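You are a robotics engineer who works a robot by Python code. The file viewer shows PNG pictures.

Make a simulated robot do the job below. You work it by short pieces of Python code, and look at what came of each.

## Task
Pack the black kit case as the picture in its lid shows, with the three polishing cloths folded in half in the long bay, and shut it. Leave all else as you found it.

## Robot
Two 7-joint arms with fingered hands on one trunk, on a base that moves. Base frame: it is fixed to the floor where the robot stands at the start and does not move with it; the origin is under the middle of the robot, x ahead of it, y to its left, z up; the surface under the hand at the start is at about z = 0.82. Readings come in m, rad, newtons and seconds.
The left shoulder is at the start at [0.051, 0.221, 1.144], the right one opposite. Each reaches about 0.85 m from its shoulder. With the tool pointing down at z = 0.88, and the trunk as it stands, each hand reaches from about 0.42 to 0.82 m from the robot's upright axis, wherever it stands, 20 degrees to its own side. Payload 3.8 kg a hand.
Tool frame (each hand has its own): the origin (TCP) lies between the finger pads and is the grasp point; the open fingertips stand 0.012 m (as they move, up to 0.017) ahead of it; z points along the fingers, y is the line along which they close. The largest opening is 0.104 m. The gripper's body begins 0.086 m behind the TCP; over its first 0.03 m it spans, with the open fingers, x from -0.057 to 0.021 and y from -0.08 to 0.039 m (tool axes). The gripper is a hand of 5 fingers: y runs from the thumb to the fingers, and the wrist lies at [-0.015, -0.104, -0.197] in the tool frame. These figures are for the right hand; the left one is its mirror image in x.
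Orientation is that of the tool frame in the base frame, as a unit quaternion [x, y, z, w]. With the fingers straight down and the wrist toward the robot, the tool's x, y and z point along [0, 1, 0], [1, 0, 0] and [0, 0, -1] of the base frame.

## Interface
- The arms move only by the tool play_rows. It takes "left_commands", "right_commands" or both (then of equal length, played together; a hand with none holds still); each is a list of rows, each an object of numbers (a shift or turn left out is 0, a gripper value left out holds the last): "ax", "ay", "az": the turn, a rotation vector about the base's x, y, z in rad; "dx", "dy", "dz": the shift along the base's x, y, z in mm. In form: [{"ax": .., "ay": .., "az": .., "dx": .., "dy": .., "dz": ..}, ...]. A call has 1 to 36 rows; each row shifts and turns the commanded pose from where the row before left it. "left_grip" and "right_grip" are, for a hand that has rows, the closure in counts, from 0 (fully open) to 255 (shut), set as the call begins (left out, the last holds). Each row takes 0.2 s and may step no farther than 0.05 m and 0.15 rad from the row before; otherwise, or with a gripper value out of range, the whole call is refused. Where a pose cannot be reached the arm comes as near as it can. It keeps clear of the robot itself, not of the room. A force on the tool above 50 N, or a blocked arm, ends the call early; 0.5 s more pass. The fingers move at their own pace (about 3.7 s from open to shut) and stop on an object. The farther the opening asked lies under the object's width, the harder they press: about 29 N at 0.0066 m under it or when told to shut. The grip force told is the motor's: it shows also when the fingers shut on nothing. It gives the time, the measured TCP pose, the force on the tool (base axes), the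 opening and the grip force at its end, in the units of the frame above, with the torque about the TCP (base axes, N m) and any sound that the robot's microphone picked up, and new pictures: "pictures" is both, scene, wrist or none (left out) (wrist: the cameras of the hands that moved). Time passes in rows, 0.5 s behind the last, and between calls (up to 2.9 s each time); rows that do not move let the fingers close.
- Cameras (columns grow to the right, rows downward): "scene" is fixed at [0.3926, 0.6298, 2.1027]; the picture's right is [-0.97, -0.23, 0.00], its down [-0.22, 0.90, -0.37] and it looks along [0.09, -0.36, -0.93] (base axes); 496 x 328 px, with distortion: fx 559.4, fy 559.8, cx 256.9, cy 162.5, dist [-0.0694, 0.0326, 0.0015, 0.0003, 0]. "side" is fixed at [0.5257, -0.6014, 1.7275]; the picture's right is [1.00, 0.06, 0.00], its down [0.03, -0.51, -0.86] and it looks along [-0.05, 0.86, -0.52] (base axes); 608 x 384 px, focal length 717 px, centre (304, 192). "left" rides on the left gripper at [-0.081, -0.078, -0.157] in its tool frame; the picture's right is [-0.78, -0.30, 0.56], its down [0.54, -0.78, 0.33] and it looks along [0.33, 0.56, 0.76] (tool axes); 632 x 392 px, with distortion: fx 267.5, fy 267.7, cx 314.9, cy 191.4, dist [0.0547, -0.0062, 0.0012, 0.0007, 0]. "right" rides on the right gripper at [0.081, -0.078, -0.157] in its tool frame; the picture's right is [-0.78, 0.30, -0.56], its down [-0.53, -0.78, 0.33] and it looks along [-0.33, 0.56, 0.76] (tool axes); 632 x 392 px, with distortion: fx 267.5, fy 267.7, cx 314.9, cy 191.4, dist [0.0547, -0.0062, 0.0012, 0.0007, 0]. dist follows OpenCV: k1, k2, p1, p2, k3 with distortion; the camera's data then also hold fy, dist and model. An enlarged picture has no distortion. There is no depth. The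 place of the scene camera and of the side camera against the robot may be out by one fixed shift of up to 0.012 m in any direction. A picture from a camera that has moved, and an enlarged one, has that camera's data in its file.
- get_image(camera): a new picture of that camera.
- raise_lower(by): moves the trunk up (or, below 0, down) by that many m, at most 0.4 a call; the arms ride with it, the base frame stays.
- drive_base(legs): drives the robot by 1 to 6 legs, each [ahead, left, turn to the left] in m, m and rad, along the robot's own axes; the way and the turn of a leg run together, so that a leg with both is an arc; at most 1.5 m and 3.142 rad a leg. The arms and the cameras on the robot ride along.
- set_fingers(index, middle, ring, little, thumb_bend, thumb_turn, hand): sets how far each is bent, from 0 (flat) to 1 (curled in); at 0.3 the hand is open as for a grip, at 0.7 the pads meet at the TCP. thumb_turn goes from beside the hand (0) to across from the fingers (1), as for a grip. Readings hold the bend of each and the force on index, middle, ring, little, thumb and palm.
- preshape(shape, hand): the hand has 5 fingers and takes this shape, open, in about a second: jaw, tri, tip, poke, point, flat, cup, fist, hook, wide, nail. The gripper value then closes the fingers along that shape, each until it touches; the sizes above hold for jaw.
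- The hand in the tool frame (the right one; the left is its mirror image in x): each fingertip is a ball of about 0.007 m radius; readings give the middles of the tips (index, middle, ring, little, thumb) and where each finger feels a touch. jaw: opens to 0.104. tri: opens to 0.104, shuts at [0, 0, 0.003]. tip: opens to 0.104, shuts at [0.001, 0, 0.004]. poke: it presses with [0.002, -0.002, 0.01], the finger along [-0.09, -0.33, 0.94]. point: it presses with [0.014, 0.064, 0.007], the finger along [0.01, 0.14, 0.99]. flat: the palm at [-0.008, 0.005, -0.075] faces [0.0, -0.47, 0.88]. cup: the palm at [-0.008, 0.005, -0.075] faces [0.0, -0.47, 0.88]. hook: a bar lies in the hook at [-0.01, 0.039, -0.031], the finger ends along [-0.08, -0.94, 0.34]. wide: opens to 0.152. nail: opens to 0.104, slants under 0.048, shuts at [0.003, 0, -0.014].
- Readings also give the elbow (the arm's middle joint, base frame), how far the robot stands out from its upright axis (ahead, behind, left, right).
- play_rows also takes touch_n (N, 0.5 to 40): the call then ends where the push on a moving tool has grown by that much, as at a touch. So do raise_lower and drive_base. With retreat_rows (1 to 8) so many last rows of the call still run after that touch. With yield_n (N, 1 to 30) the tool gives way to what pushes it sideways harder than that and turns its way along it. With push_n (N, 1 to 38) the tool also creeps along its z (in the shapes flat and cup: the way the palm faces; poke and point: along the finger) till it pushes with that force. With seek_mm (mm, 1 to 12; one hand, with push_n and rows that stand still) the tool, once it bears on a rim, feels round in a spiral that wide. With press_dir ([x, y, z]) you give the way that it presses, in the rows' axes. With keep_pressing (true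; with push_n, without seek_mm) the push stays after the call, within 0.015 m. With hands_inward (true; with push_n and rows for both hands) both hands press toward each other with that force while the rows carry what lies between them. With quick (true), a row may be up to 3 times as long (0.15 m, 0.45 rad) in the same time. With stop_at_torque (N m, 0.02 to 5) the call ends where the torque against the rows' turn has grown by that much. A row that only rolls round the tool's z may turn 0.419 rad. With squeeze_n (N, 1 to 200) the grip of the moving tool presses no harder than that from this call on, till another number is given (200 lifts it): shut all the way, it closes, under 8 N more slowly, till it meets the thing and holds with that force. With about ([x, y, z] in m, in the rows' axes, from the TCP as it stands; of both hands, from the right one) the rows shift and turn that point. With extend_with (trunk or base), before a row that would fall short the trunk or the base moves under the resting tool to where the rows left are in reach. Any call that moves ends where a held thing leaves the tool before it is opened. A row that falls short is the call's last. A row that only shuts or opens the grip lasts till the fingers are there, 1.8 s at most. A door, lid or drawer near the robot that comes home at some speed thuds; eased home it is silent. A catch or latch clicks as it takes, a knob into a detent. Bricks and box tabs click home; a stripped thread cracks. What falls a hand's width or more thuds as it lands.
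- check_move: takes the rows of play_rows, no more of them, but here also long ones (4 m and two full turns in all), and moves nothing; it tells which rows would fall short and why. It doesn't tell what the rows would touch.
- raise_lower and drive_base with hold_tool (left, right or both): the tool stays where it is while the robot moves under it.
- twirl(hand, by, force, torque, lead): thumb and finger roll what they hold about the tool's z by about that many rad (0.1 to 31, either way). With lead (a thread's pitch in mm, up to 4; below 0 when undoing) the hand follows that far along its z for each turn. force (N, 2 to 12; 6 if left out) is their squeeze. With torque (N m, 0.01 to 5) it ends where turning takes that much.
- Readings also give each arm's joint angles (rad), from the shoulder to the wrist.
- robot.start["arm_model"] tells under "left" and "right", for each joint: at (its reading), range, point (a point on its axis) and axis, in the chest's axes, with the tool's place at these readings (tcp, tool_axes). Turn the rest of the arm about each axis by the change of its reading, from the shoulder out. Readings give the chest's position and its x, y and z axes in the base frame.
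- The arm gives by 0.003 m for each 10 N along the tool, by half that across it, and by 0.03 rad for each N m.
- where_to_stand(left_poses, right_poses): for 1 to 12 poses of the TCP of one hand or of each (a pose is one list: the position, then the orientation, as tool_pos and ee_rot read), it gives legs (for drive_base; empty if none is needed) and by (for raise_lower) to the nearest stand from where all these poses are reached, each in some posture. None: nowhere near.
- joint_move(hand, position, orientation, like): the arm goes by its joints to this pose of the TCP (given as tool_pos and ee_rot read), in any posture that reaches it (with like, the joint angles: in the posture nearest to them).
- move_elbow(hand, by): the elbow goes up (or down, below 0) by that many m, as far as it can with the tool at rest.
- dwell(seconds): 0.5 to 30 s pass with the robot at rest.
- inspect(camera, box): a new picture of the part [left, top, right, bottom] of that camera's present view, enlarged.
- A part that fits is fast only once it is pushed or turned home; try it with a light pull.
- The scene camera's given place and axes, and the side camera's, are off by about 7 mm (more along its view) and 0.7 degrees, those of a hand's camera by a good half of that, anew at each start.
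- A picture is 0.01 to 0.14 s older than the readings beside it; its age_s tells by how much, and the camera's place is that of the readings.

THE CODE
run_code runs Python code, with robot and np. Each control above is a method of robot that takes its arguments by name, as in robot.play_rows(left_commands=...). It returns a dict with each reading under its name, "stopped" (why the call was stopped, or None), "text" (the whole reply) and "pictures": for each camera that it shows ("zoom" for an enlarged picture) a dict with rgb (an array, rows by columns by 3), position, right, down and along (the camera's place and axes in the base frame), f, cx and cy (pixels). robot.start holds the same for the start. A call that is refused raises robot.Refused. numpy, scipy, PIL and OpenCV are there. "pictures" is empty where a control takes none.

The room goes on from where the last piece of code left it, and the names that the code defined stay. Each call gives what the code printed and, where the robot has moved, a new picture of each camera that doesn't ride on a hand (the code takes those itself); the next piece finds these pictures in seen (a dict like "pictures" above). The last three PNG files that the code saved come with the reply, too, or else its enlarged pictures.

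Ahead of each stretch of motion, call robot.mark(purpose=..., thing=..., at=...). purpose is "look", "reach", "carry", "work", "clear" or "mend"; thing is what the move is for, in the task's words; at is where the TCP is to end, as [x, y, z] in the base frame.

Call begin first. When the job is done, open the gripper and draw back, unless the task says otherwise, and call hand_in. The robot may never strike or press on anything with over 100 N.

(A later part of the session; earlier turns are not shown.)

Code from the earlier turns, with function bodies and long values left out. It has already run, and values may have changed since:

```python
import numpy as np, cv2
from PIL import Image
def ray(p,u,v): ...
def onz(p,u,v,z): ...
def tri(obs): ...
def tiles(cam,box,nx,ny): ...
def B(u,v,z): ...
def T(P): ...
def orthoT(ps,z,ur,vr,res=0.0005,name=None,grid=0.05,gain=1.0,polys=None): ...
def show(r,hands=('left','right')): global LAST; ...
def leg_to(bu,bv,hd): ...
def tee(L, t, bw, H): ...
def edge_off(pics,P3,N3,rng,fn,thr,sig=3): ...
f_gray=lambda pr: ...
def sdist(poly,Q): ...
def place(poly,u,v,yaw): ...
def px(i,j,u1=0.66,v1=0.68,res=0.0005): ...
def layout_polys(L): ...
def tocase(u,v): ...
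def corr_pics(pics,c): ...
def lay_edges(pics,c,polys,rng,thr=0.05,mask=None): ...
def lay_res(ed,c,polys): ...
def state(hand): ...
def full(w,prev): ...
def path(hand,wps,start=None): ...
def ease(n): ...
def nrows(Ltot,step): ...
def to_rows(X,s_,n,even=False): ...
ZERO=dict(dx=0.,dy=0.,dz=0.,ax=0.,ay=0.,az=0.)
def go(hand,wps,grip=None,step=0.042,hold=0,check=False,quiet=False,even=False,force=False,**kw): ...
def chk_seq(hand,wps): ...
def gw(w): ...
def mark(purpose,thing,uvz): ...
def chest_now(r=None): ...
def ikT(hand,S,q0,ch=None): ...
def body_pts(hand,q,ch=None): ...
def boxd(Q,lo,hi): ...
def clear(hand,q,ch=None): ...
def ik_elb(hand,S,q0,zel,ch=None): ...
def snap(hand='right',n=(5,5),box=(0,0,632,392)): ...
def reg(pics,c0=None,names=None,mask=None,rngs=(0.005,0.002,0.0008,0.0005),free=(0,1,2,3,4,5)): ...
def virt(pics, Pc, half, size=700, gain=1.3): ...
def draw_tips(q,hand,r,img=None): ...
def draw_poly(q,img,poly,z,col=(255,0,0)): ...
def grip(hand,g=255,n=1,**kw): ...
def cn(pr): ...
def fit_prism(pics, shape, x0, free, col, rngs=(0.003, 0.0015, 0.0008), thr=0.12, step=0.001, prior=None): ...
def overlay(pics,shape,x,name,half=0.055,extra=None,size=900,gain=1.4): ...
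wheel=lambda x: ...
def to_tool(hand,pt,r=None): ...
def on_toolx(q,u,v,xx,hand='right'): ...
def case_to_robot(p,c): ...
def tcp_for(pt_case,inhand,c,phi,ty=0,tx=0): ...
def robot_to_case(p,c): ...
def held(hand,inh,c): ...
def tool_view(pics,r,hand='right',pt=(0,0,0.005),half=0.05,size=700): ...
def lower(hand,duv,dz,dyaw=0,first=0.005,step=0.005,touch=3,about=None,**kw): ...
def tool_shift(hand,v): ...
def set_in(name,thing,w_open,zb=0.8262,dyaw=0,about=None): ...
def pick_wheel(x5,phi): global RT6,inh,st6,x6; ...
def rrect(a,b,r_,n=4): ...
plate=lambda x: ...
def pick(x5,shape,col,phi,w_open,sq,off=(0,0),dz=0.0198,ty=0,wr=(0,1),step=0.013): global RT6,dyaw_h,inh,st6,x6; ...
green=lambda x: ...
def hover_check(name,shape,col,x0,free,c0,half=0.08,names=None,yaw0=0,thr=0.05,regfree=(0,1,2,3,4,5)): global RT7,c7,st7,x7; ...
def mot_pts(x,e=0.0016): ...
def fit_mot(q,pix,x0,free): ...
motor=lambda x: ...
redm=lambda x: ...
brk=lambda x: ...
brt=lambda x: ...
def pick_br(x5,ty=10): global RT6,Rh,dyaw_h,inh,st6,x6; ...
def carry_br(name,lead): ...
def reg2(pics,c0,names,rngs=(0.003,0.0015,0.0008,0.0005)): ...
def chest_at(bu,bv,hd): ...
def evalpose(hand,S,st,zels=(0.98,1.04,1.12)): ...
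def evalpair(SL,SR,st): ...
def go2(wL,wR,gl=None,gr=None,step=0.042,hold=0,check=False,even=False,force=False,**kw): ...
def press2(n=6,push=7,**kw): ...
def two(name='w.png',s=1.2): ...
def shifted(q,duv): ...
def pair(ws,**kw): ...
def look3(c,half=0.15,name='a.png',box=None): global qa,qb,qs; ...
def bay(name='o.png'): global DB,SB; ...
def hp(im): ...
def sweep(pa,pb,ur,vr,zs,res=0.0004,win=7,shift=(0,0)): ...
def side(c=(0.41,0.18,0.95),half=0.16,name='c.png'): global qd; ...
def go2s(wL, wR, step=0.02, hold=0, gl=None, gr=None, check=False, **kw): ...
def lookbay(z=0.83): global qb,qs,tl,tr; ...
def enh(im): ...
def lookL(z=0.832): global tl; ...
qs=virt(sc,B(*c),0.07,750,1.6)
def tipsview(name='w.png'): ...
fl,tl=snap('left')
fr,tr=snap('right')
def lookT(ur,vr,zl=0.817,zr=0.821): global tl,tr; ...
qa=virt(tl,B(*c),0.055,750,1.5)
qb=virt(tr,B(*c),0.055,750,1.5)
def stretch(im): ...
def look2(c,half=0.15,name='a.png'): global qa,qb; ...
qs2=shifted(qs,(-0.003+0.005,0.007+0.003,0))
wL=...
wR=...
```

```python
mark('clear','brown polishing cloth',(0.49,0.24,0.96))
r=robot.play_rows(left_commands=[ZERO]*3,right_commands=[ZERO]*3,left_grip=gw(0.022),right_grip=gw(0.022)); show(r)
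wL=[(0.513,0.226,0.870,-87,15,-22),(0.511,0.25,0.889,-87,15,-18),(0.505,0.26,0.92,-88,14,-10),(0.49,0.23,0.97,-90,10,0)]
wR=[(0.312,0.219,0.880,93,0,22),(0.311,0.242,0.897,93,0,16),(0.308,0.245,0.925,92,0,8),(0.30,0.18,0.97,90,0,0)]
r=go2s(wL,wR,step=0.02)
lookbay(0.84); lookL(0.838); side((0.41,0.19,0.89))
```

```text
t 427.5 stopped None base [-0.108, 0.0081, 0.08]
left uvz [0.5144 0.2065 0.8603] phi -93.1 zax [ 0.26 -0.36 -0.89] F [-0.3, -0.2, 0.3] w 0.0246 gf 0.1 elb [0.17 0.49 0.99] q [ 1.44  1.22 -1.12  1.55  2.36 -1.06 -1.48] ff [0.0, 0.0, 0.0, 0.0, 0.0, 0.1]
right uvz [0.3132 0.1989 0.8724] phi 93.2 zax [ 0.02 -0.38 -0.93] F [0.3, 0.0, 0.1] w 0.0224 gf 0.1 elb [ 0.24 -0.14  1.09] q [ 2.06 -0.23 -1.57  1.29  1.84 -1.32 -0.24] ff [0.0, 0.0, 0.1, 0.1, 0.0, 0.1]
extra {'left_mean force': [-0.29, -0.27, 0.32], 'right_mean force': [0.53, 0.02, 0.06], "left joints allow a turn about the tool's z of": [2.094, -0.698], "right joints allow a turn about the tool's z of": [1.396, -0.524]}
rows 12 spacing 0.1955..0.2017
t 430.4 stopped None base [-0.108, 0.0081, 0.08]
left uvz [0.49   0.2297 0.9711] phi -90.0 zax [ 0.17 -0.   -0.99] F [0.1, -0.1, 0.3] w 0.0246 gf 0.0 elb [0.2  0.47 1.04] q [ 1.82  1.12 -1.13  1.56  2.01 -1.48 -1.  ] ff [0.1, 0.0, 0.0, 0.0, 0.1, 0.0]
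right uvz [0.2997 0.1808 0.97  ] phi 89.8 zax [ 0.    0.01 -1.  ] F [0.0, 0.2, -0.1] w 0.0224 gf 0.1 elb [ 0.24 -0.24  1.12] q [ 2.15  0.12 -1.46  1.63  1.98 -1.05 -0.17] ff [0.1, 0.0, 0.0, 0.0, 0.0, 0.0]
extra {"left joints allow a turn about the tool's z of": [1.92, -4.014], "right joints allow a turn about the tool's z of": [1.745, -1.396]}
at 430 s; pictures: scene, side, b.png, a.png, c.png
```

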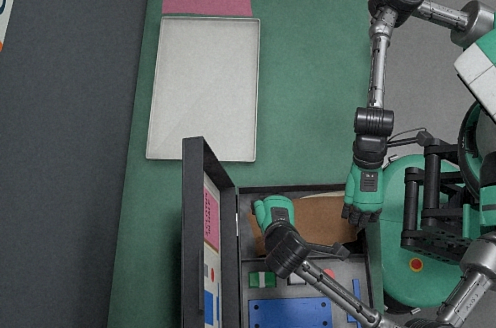

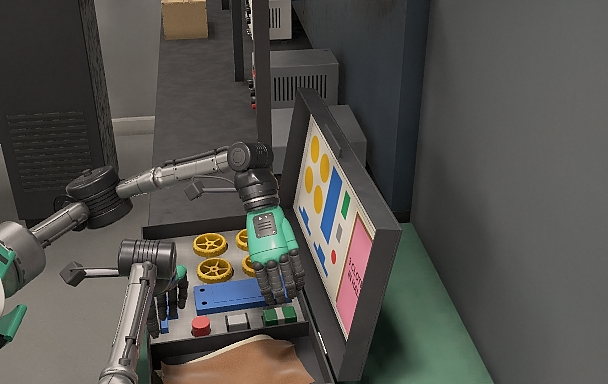

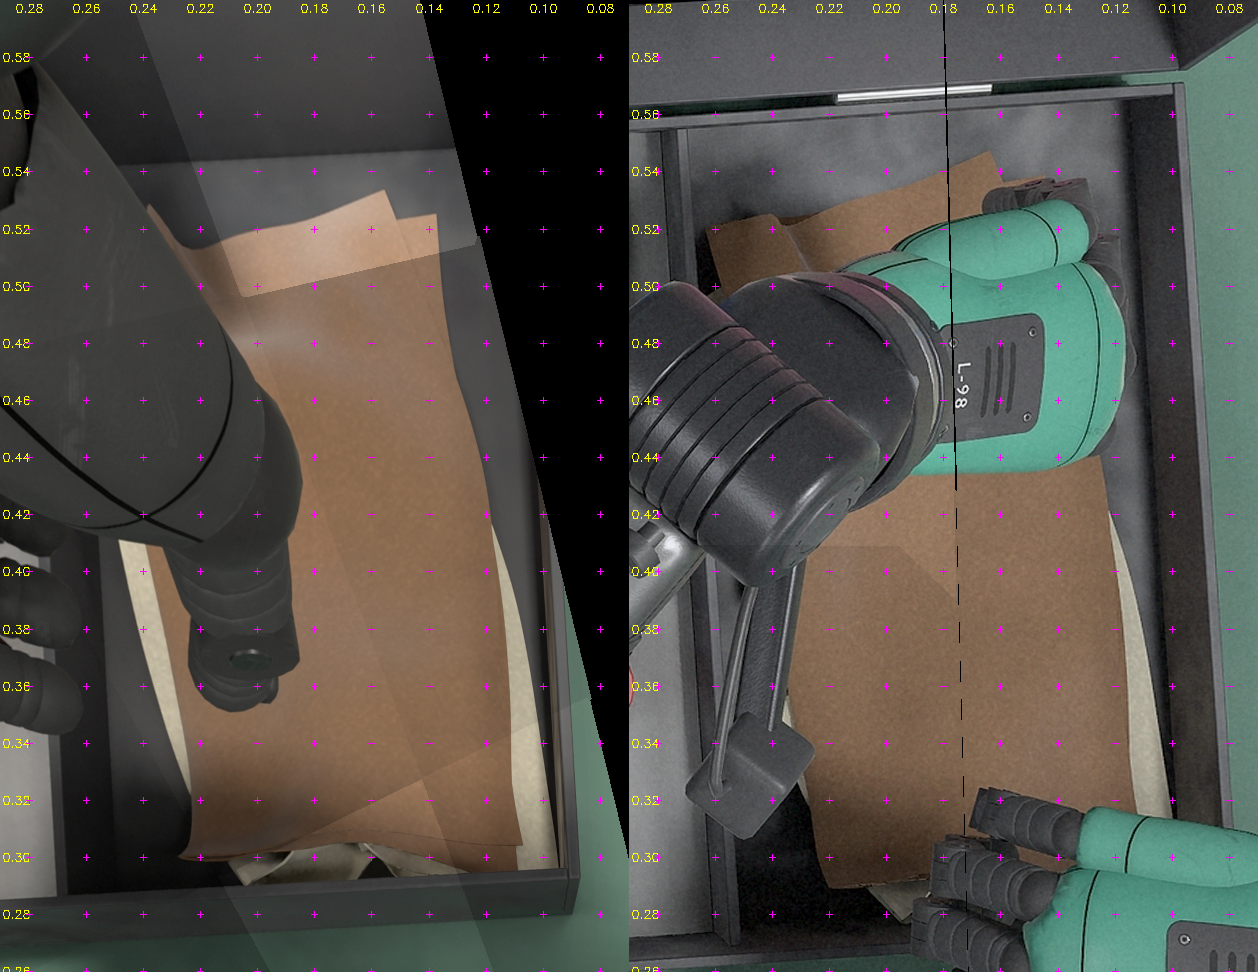

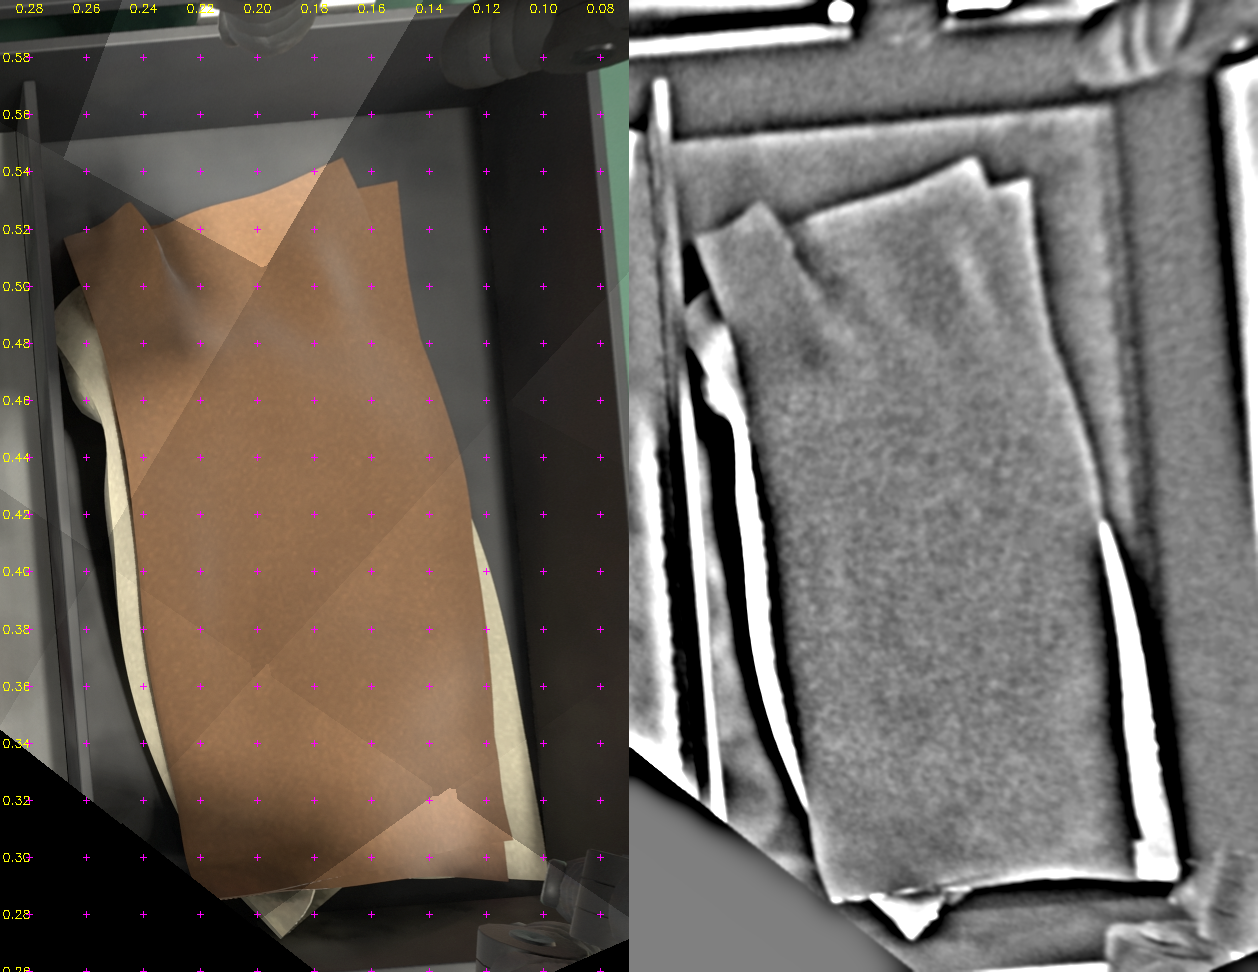

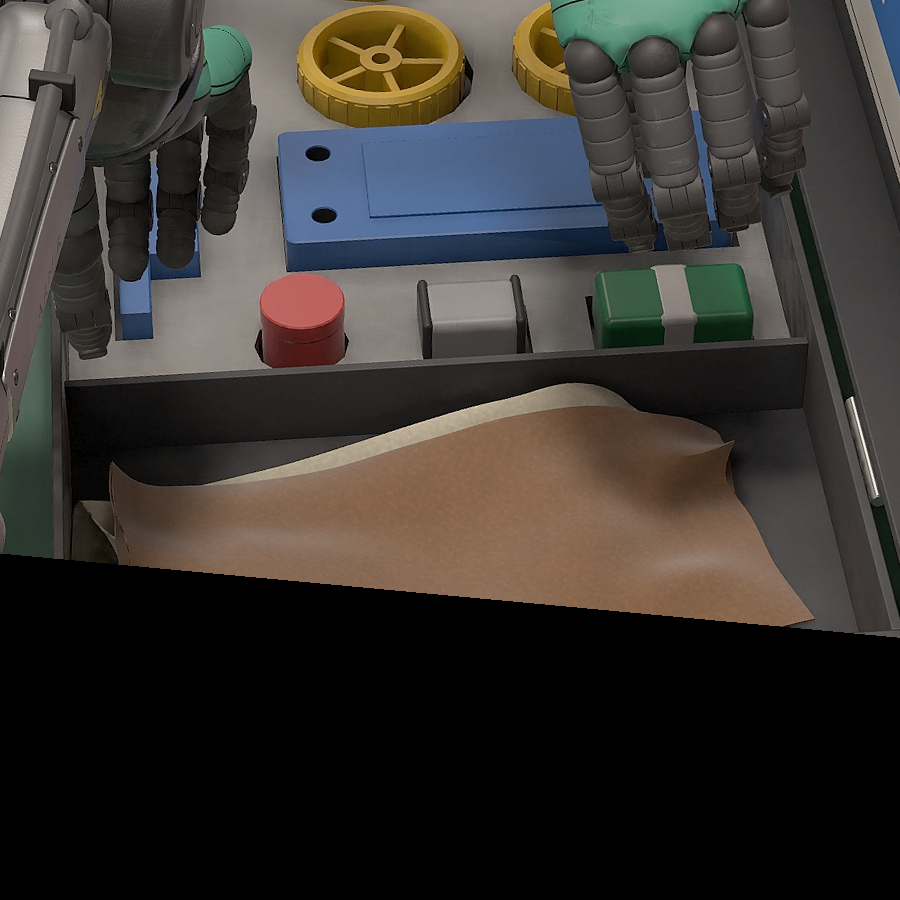

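```python
for st in [(-0.05,-0.30,-7.5),(-0.05,-0.30,0),(-0.07,-0.30,-7.5),(-0.07,-0.30,0),(-0.05,-0.36,-7.5),(-0.05,-0.36,0),(-0.1,-0.33,-7.5),(-0.03,-0.30,-7.5)]:
    a=evalpose('right',(0.573,-0.53,0.83,90,0,0),st)
    print(st,None if a is None else (round(a[0],2),a[1].round(2),a[2].round(2)),evalpair((0.53,-0.50,0.83,-90,0,0),(0.325,-0.50,0.87,90,0,0),st)[0])
sc=[shifted(p,(-0.003,0.007,0)) for p in tiles('scene',[140,0,280,50],2,1)]
orthoT(sc,0.822,(0.50,0.86),(-0.50,-0.34),0.00045,'c.png',gain=1.3,grid=0.02)
```

```text
(-0.05, -0.3, -7.5) (np.float64(0.55), array([ 1.92,  0.52, -1.71,  0.89,  2.31, -1.39, -1.41]), array([ 0.26, -0.68,  1.04])) (0.53, 0.32, 0.067, 0.232)
(-0.05, -0.3, 0) (np.float64(0.59), array([ 1.93,  0.79, -1.7 ,  1.12,  2.28, -1.34, -1.34]), array([ 0.27, -0.71,  1.04])) (0.26, 0.22, 0.067, 0.276)
(-0.07, -0.3, -7.5) (np.float64(0.49), array([ 1.93,  0.39, -1.75,  0.68,  2.37, -1.44, -1.49]), array([ 0.26, -0.65,  1.04])) (0.48, 0.4, 0.067, 0.259)
(-0.07, -0.3, 0) (np.float64(0.56), array([ 1.93,  0.7 , -1.71,  0.96,  2.3 , -1.38, -1.39]), array([ 0.26, -0.69,  1.04])) (0.16, 0.3, 0.067, 0.317)
(-0.05, -0.36, -7.5) (np.float64(0.58), array([ 1.92,  0.45, -1.69,  0.96,  2.29, -1.31, -1.29]), array([ 0.27, -0.73,  1.04])) (0.74, 0.29, 0.067, 0.232)
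(-0.05, -0.36, 0) (np.float64(0.62), array([ 1.93,  0.72, -1.68,  1.18,  2.24, -1.26, -1.22]), array([ 0.28, -0.75,  1.04])) (0.49, 0.19, 0.067, 0.265)
(-0.1, -0.33, -7.5) None (0.49, 0.5, 0.067, 0.299)
(-0.03, -0.3, -7.5) (np.float64(0.58), array([ 1.92,  0.61, -1.69,  1.06,  2.28, -1.35, -1.34]), array([ 0.27, -0.71,  1.04])) (0.58, 0.25, 0.067, 0.207)
at 430 s; pictures: c.png
```

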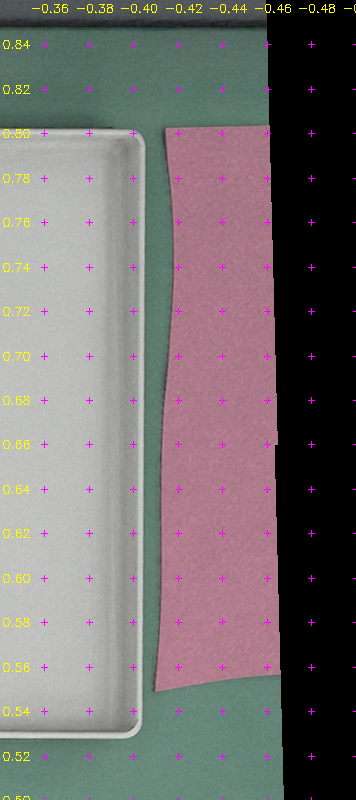

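```python
mark('reach','pink polishing cloth',(0.578,-0.533,0.83))
r=robot.drive_base(legs=[leg_to(-0.07,-0.315,-7.5)]); show(r)
wL=[(0.52,-0.22,0.965,-90,5,0),(0.52,-0.33,0.96,-90,0,0)]
wR=[(0.41,-0.41,0.955,90,0,0),(0.575,-0.533,0.905,90,0,0)]
r=go2s(wL,wR,step=0.045,gl=gw(0.06),gr=gw(0.072))
lookT((0.50,0.84),(-0.69,-0.37))
```

```text
t 433.0 stopped None base [-0.0024, -0.3276, 0.079]
left uvz [ 0.5242 -0.1189  0.9705] phi -90.0 zax [ 0.17 -0.   -0.99] F [0.2, -0.3, 0.0] w 0.0246 gf 0.1 elb [0.23 0.12 1.04] q [ 1.82  1.12 -1.13  1.56  2.   -1.48 -1.  ] ff [0.1, 0.0, 0.1, 0.0, 0.0, 0.1]
right uvz [ 0.3336 -0.1686  0.9702] phi 89.8 zax [ 0.    0.01 -1.  ] F [1.1, 0.0, 0.3] w 0.0224 gf 0.0 elb [ 0.27 -0.59  1.12] q [ 2.15  0.12 -1.46  1.63  1.98 -1.05 -0.17] ff [0.0, 0.1, 0.0, 0.0, 0.0, 0.1]
rows 13 spacing 0.1970..0.2198
t 436.1 stopped None base [-0.0024, -0.3275, 0.079]
left uvz [ 0.5191 -0.329   0.9593] phi -90.1 zax [ 0. -0. -1.] F [-0.1, -0.1, 0.2] w 0.0588 gf 0.0 elb [0.32 0.   1.05] q [ 1.88  0.61 -1.23  1.4   1.91 -1.39 -0.62] ff [0.0, 0.0, 0.1, 0.0, 0.0, 0.0]
right uvz [ 0.5744 -0.5325  0.9047] phi 89.9 zax [ 0.  0. -1.] F [0.3, 0.2, 0.4] w 0.0736 gf 0.1 elb [ 0.26 -0.66  1.05] q [ 1.92  0.36 -1.41  0.65  2.09 -1.6  -1.35] ff [0.0, 0.1, 0.1, 0.0, 0.0, 0.0]
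extra {"left joints allow a turn about the tool's z of": [1.047, -3.491], "right joints allow a turn about the tool's z of": [3.491, -0.175]}
at 436 s; pictures: scene, side, b.png
```

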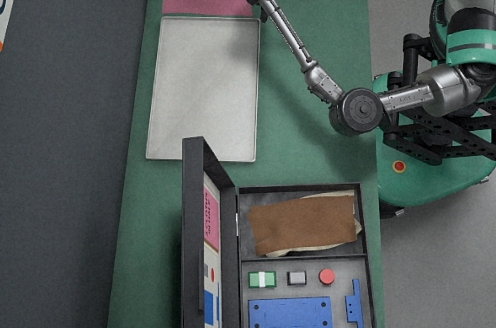

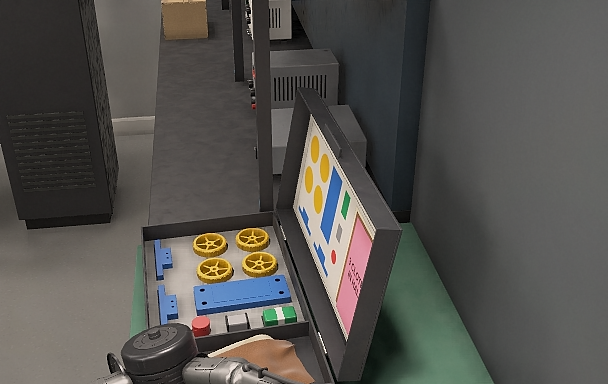

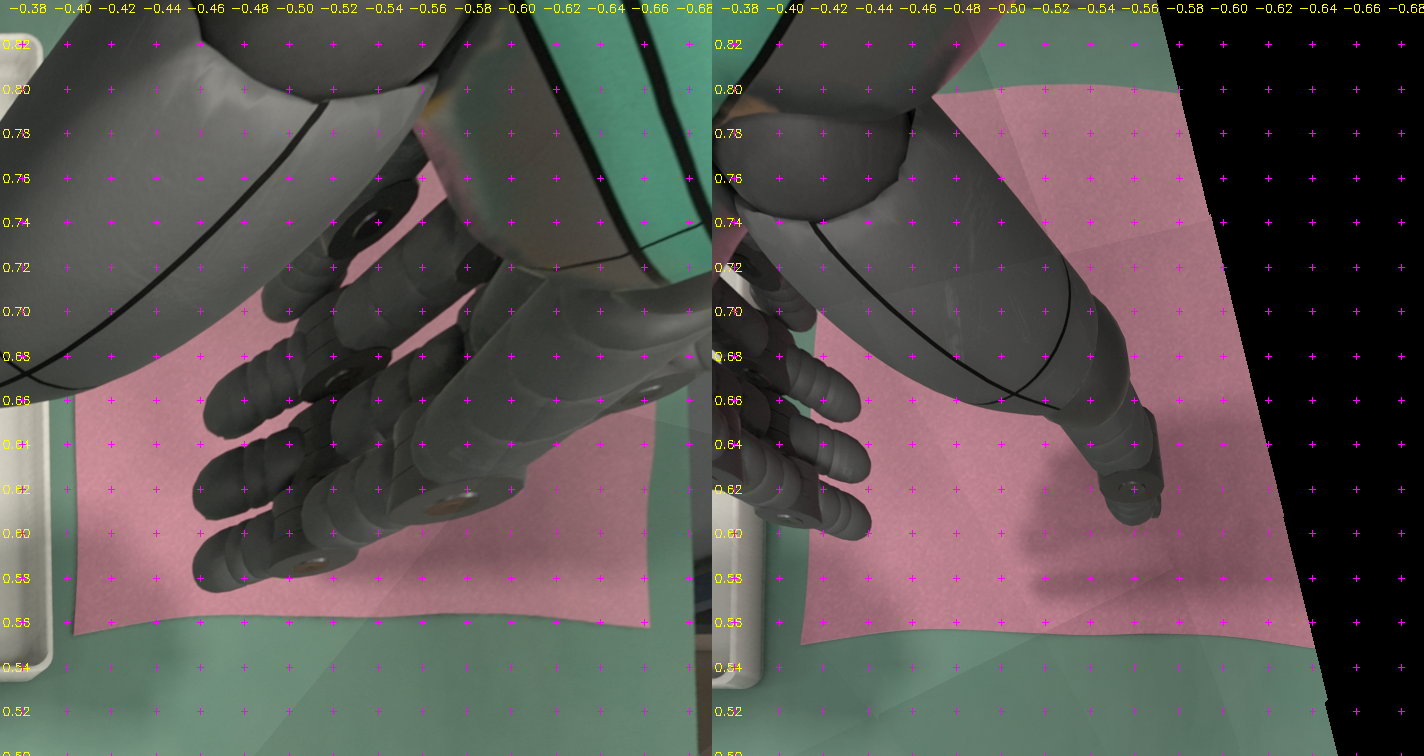

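```python
r=go('right',[(0.575,-0.535,0.86,90,0,0),(0.575,-0.535,0.837,90,0,0)],step=0.02)
r=robot.play_rows(right_commands=[ZERO]*5,push_n=7,press_dir=[0,0,-1]); show(r,('right',))
mark('work','pink polishing cloth',(0.575,-0.535,0.83))
r=robot.play_rows(right_commands=[ZERO]*2,push_n=7,press_dir=[0,0,-1],right_grip=gw(0.022),squeeze_n=200); show(r,('right',)); print(r['right_fingertips'])
lookT((0.50,0.84),(-0.69,-0.37)); tipsview()
sc=[shifted(p,(-0.003,0.007,0)) for p in tiles('scene',[140,0,280,50],2,1)]
orthoT(sc,0.822,(0.50,0.86),(-0.50,-0.34),0.00045,'c.png',gain=1.3,grid=0.02)
```

```text
t 437.4 stopped None base [-0.0024, -0.3275, 0.079]
right uvz [ 0.5757 -0.5345  0.8374] phi 89.8 zax [ 0. -0. -1.] F [0.4, 0.2, 0.1] w 0.0736 gf 0.1 elb [ 0.26 -0.67  1.02] q [ 1.8   0.38 -1.39  0.69  2.05 -1.51 -1.4 ] ff [0.1, 0.1, 0.0, 0.0, 0.1, 0.1]
extra {"right joints allow a turn about the tool's z of": [3.491, -0.175]}
t 438.9 stopped None base [-0.0024, -0.3275, 0.079]
right uvz [ 0.5756 -0.5339  0.8273] phi 89.8 zax [ 0.  0. -1.] F [0.1, -1.0, 7.2] w 0.071 gf 0.1 elb [ 0.26 -0.66  1.01] q [ 1.78  0.38 -1.38  0.69  2.04 -1.5  -1.41] ff [0.0, 0.0, 0.0, 0.1, 0.0, 0.0]
extra {'left_mean force': [-0.05, -0.04, 0.21], 'right_mean force': [0.41, -0.46, 2.7], "right joints allow a turn about the tool's z of": [3.491, -0.175]}
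t 440.8 stopped None base [-0.0023, -0.3275, 0.079]
right uvz [ 0.5766 -0.533   0.8274] phi 89.7 zax [ 0.01  0.   -1.  ] F [1.2, 0.9, 7.5] w 0.0172 gf 10.4 elb [ 0.26 -0.66  1.01] q [ 1.78  0.38 -1.38  0.69  2.04 -1.5  -1.41] ff [1.5, 0.0, 0.0, 0.1, 0.0, 0.0]
extra {'left_mean force': [-0.02, -0.1, 0.14], 'right_mean force': [1.47, 1.73, 4.84], 'right_touch': [[0.0097, 0.0111, 0.0116], None, None, None, None], "right joints allow a turn about the tool's z of": [2.967, -0.175]}
[[0.0056, 0.0116, 0.0031], [-0.0111, 0.0175, 0.0018], [-0.0286, 0.0168, 0.0005], [-0.0424, 0.0168, -0.0122], [0.0009, 0.0017, -0.0026]]
at 441 s; pictures: scene, side, b.png, w.png, c.png
```

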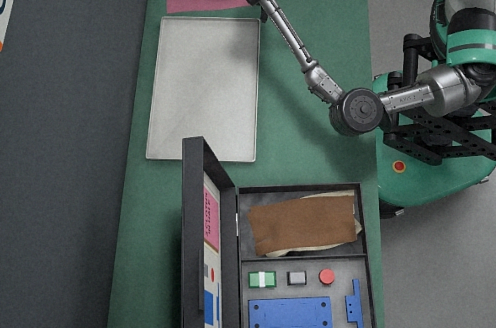

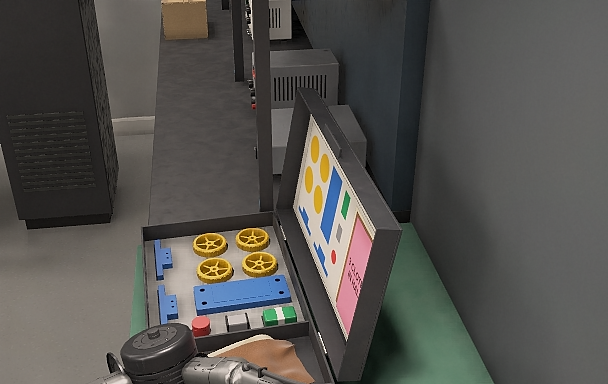

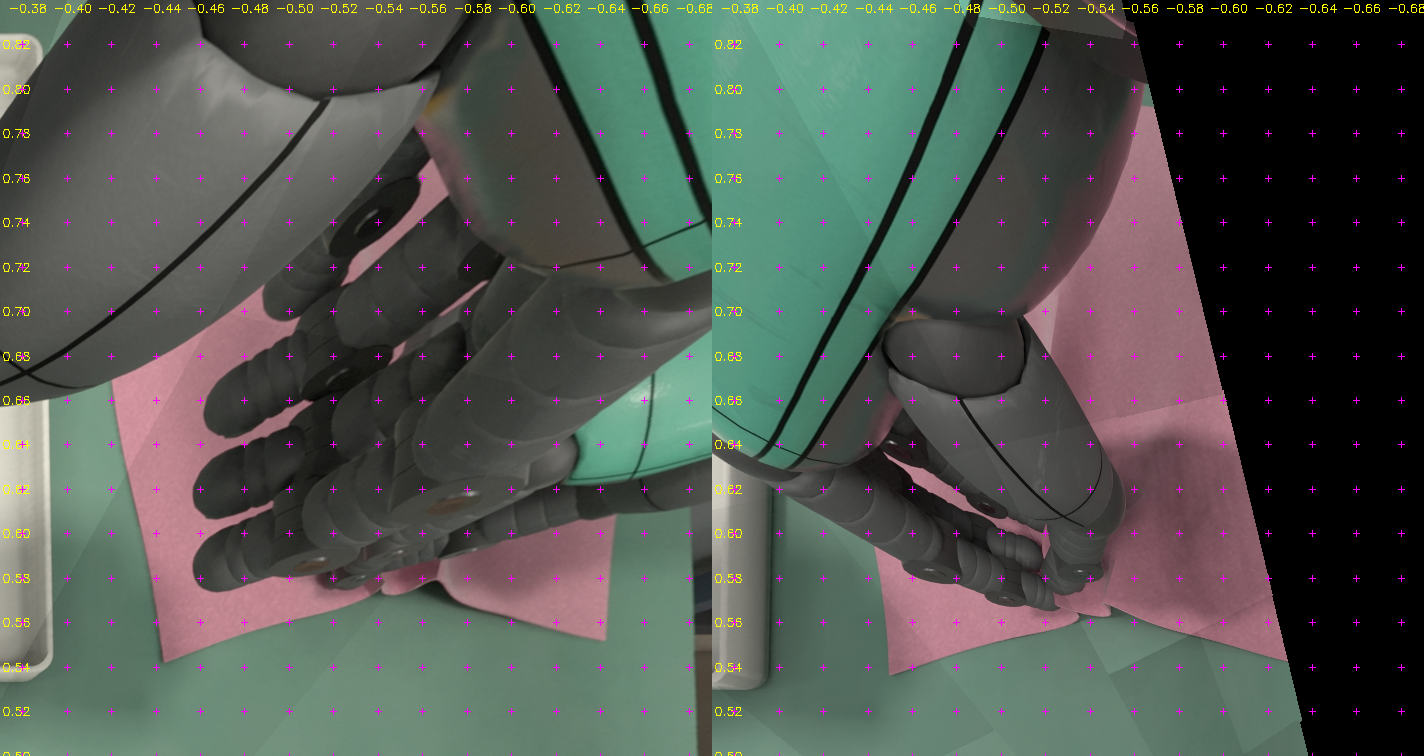

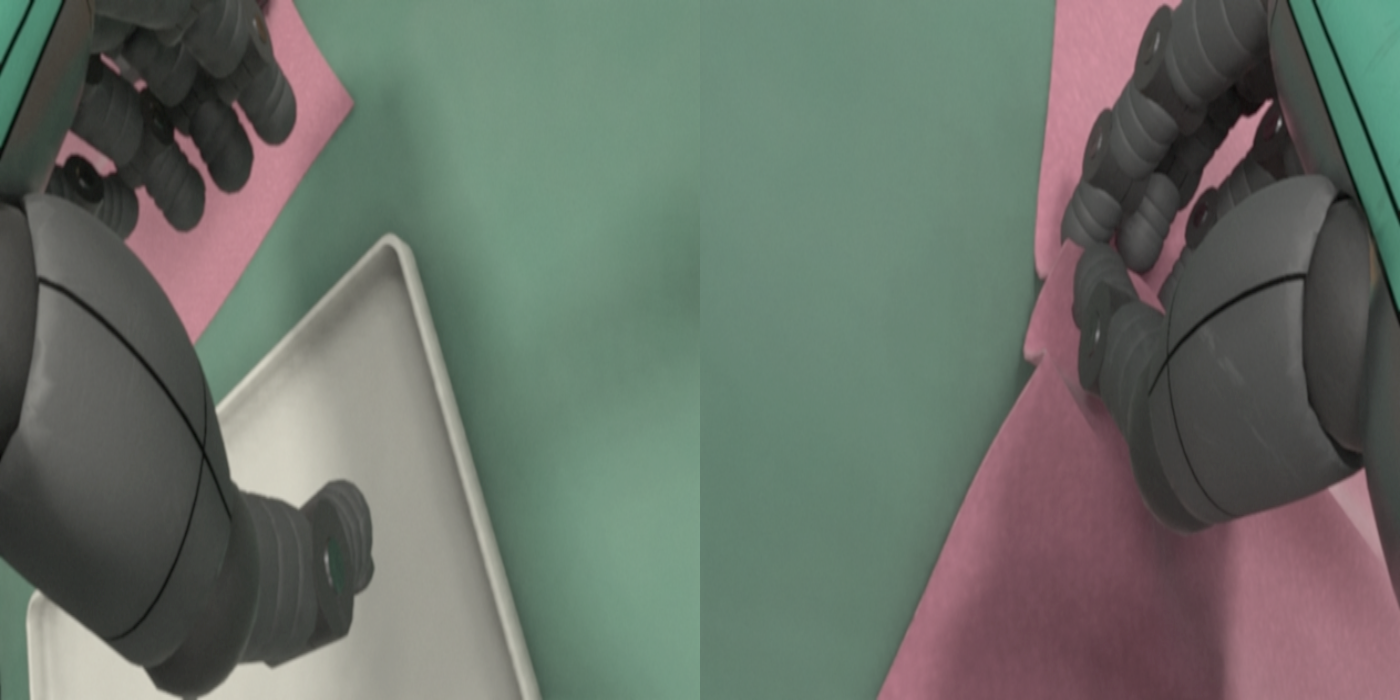

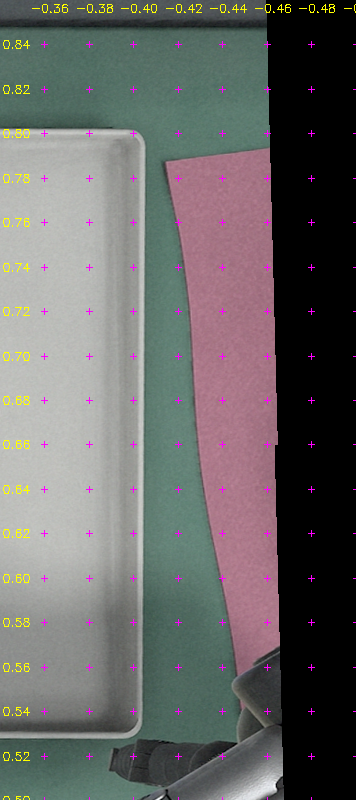

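```python
mark('mend','pink polishing cloth',(0.578,-0.54,0.831))
r=go('right',[(0.5765,-0.535,0.848,90,0,0),(0.577,-0.54,0.862,90,0,0)],grip=gw(0.055),step=0.008,hold=1); print(r['right_fingertips'])
lookT((0.50,0.84),(-0.69,-0.37))
c=(0.575,-0.54,0.83)
qa=virt(tl,B(*c),0.06,750,1.3); qb=virt(tr,B(*c),0.06,750,1.3)
Image.fromarray(np.hstack([qa['rgb'],qb['rgb']])).save('a.png')
```

```text
t 442.8 stopped None base [-0.0024, -0.3275, 0.079]
right uvz [ 0.5757 -0.5424  0.8577] phi 90.3 zax [-0.   -0.01 -1.  ] F [0.5, 0.1, -0.2] w 0.0552 gf 0.0 elb [ 0.26 -0.66  1.03] q [ 1.83  0.37 -1.36  0.64  2.03 -1.57 -1.41] ff [0.0, 0.1, 0.0, 0.1, 0.1, 0.1]
extra {"right joints allow a turn about the tool's z of": [3.491, 0.0]}
[[0.0055, 0.0346, 0.0046], [-0.0108, 0.0348, 0.0035], [-0.0274, 0.0351, -0.0001], [-0.0425, 0.0372, -0.0121], [0.0003, -0.0356, 0.003]]
at 443 s; pictures: scene, side, b.png, a.png
```

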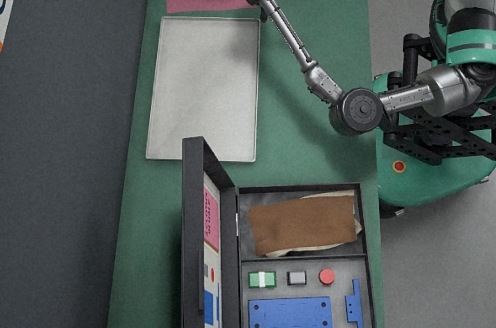

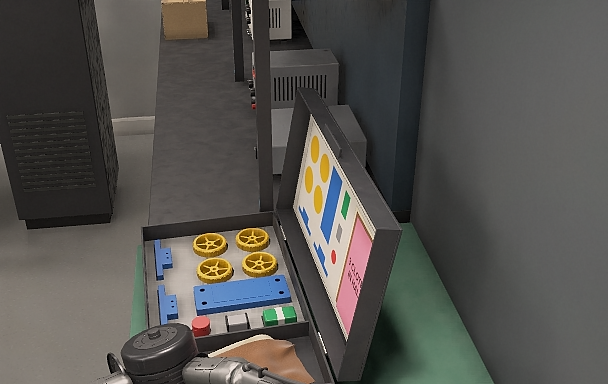

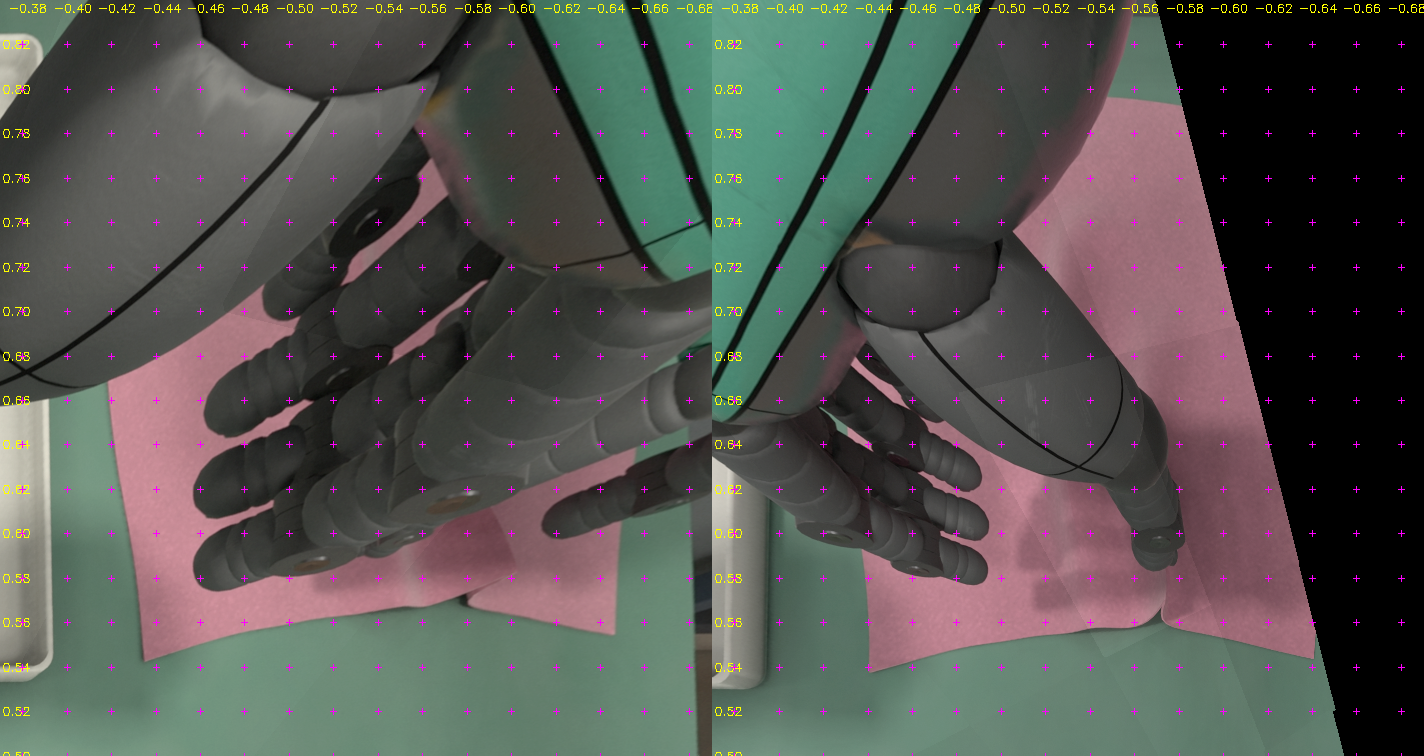

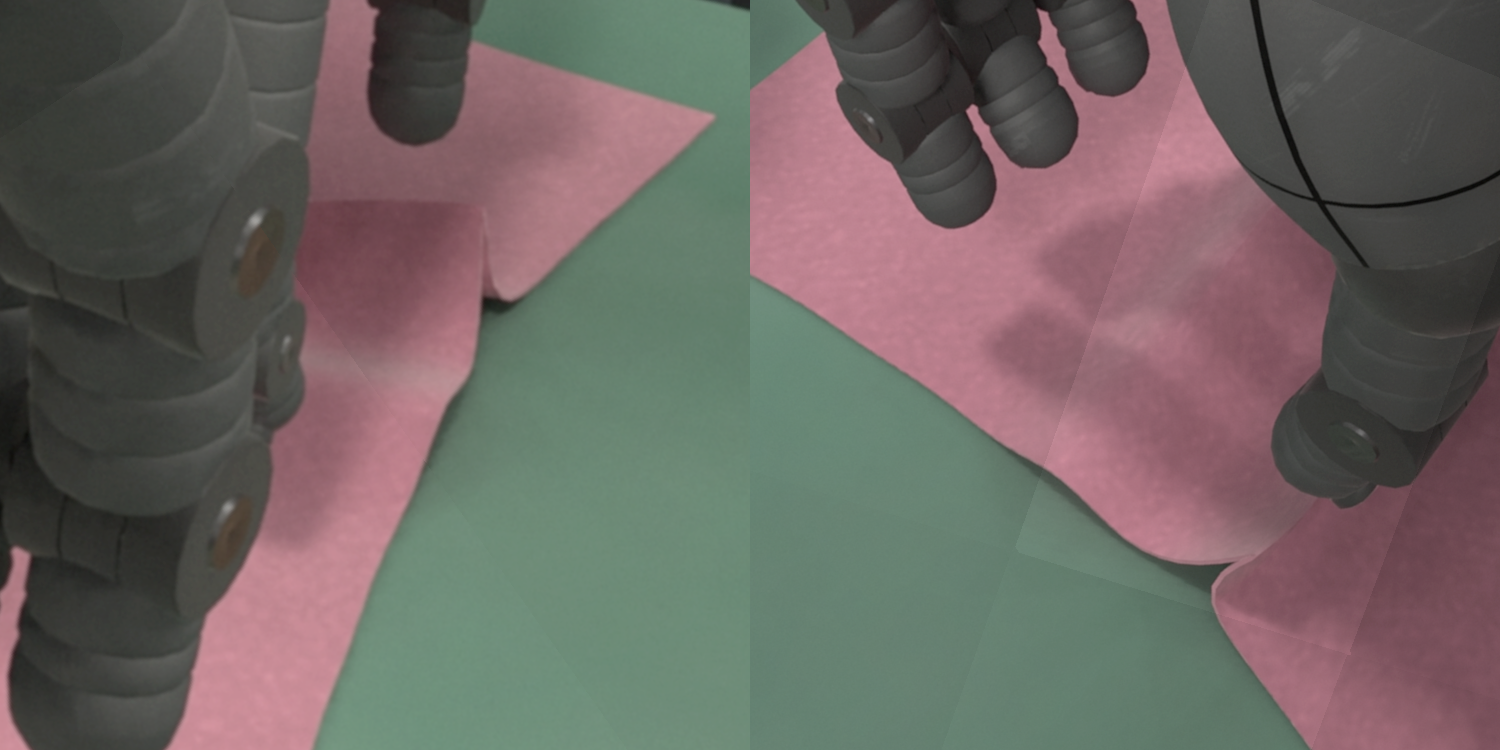

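```python
print(state('right'),state('left'))
```

```text
[ 0.57569905 -0.54244836  0.8577     90.28725838  0.26472574  0.31735375] [  0.51966699  -0.32893281   0.9597     -90.0658774    0.22784527
  -0.02381511]
at 443 s; pictures: none, as the robot has not moved
```

```python
lookT((0.48,0.86),(-0.72,-0.36))
two('w.png')
r=robot.get_image(camera='side'); 
from PIL import Image
Image.fromarray(r['pictures']['side']['rgb']).resize((1216,768)).save('c.png')
```

```text
at 443 s; pictures: b.png, w.png, c.png
```

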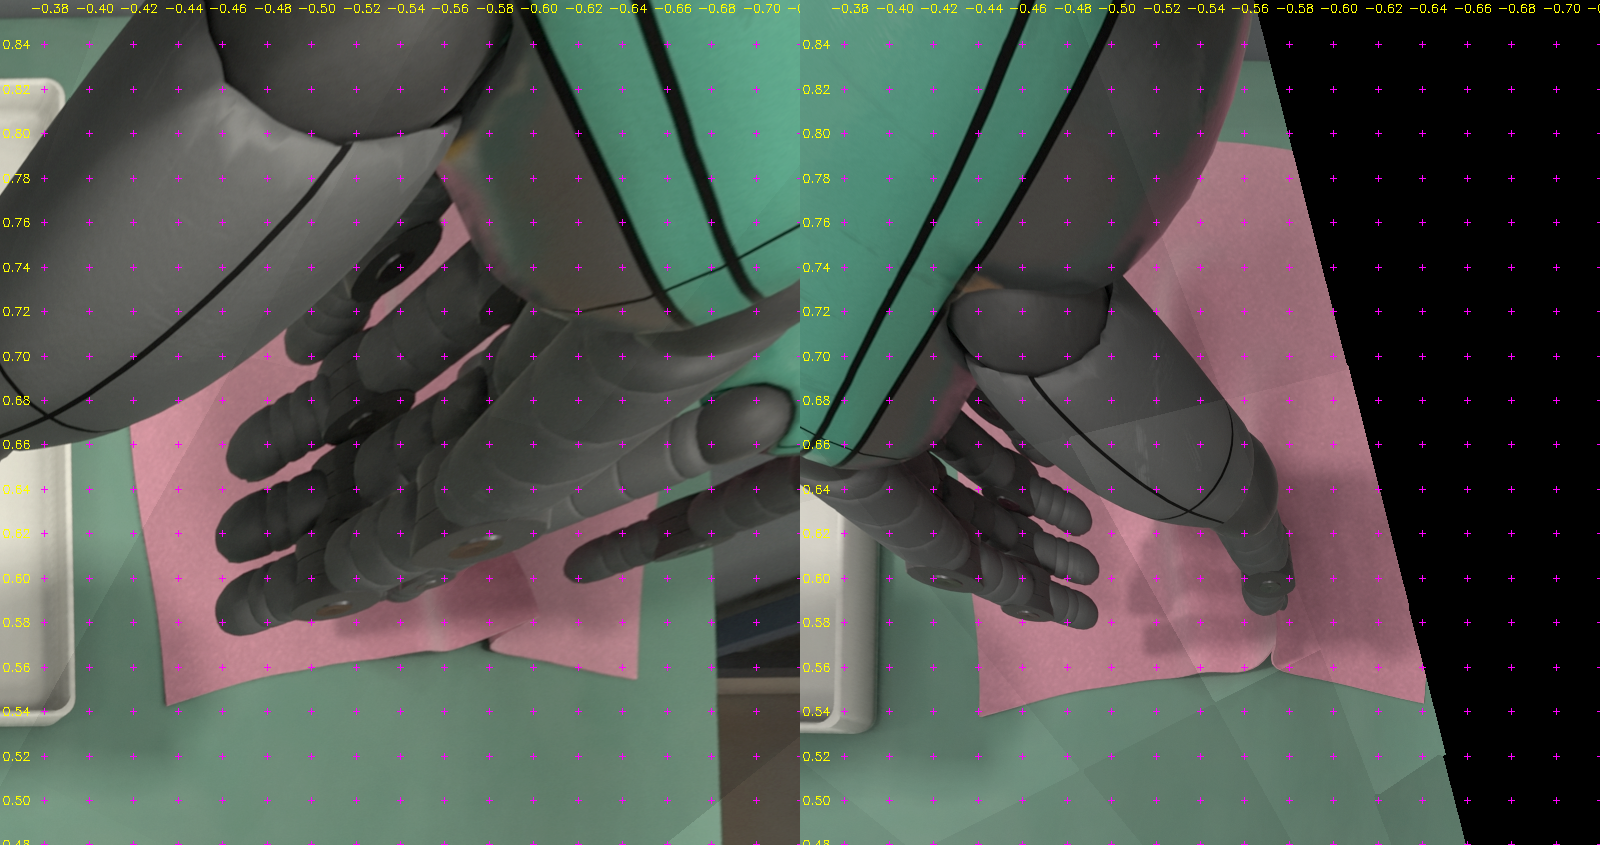

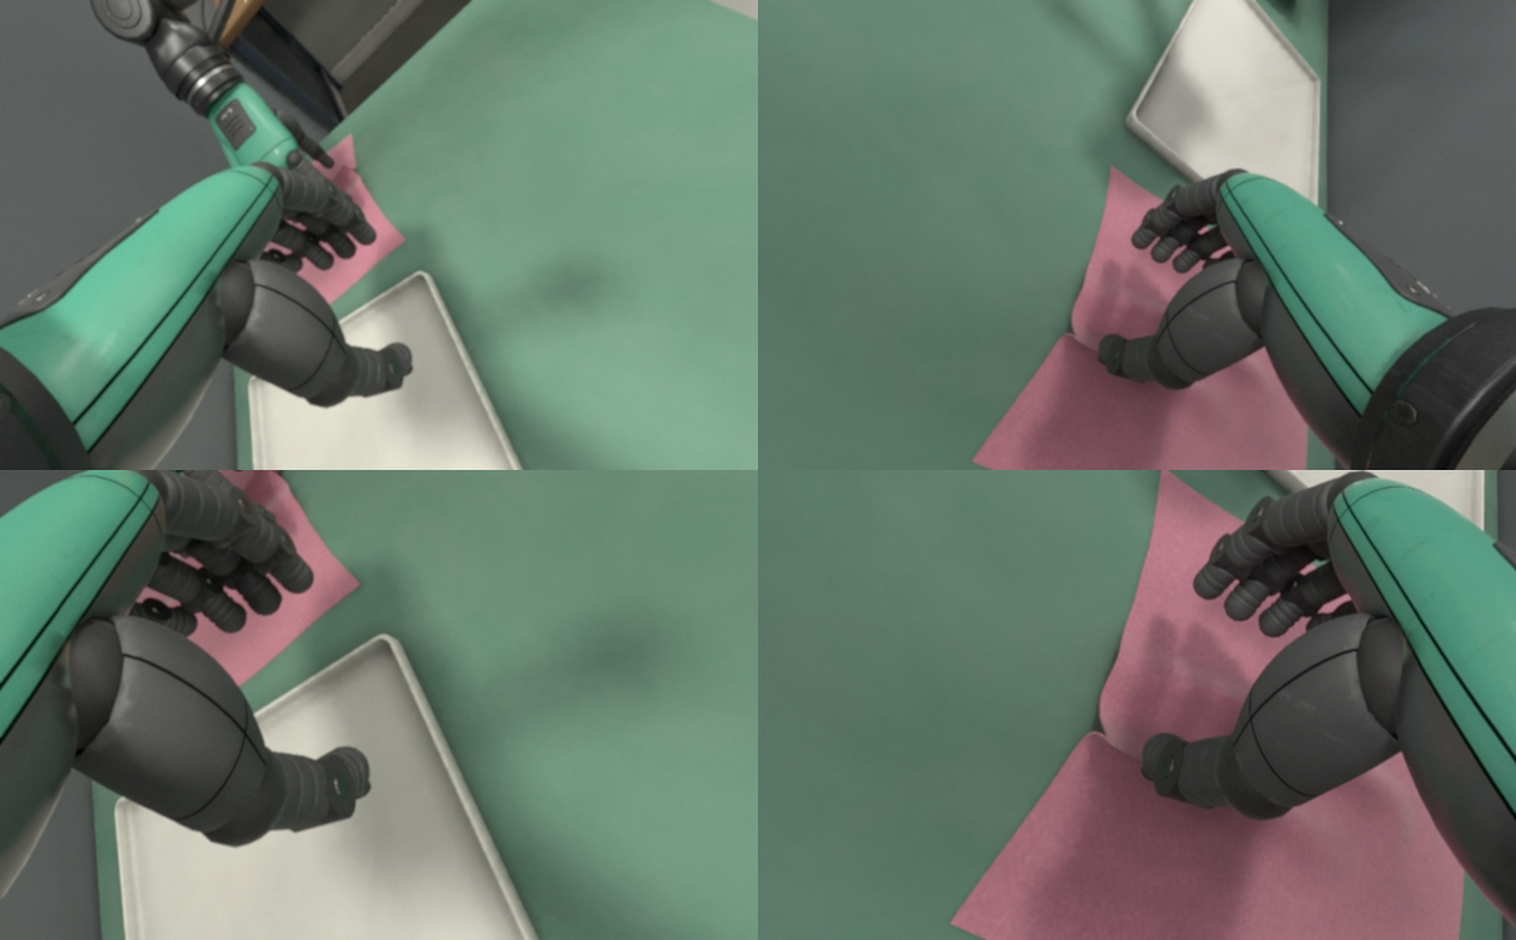

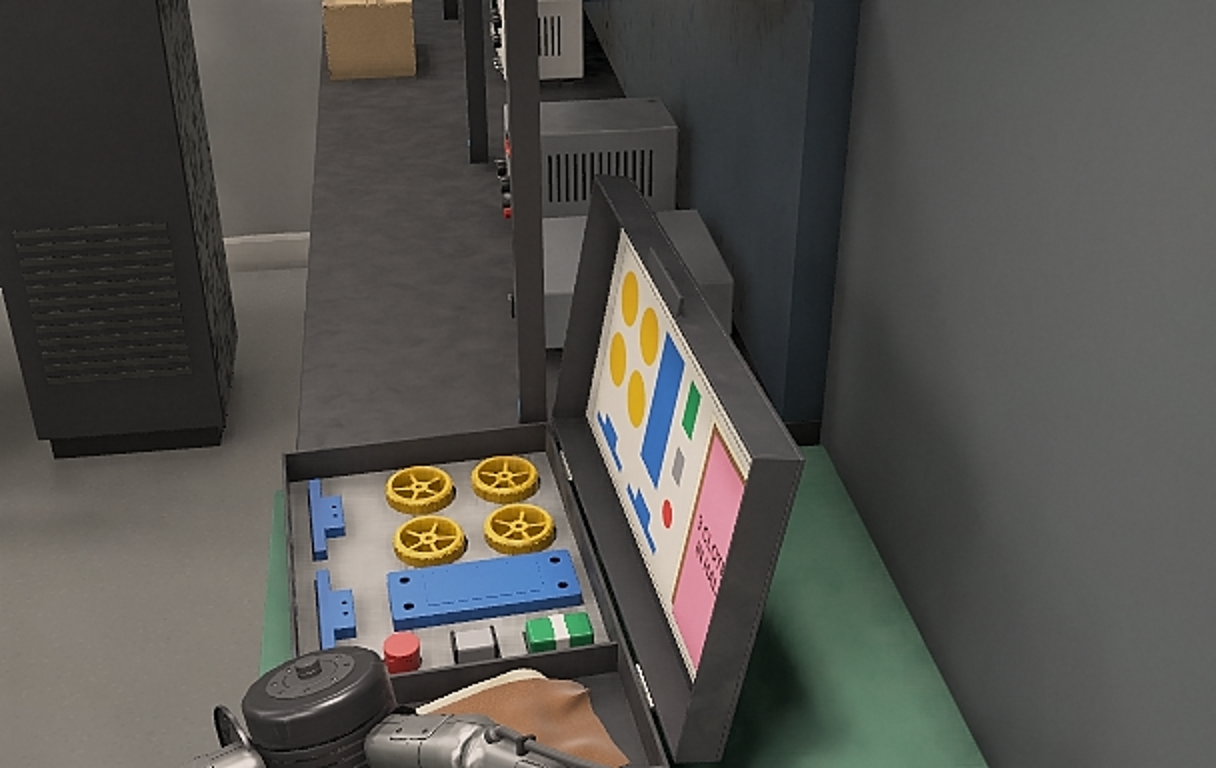

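```python
c=(0.565,-0.565,0.83)
pr=tiles('right',(200,220,400,392),2,2) if False else None
a=virt(tr,B(*c),0.06,size=800); b=virt(tl,B(*c),0.06,size=800)
print(type(a), a.keys() if isinstance(a,dict) else None)
ia=a['rgb'] if isinstance(a,dict) else a; ib=b['rgb'] if isinstance(b,dict) else b
Image.fromarray(np.hstack([np.asarray(ia),np.asarray(ib)]).astype(np.uint8)).save('a.png')
```

```text
<class 'dict'> dict_keys(['position', 'right', 'down', 'along', 'f', 'cx', 'cy', 'rgb'])
at 443 s; pictures: a.png
```

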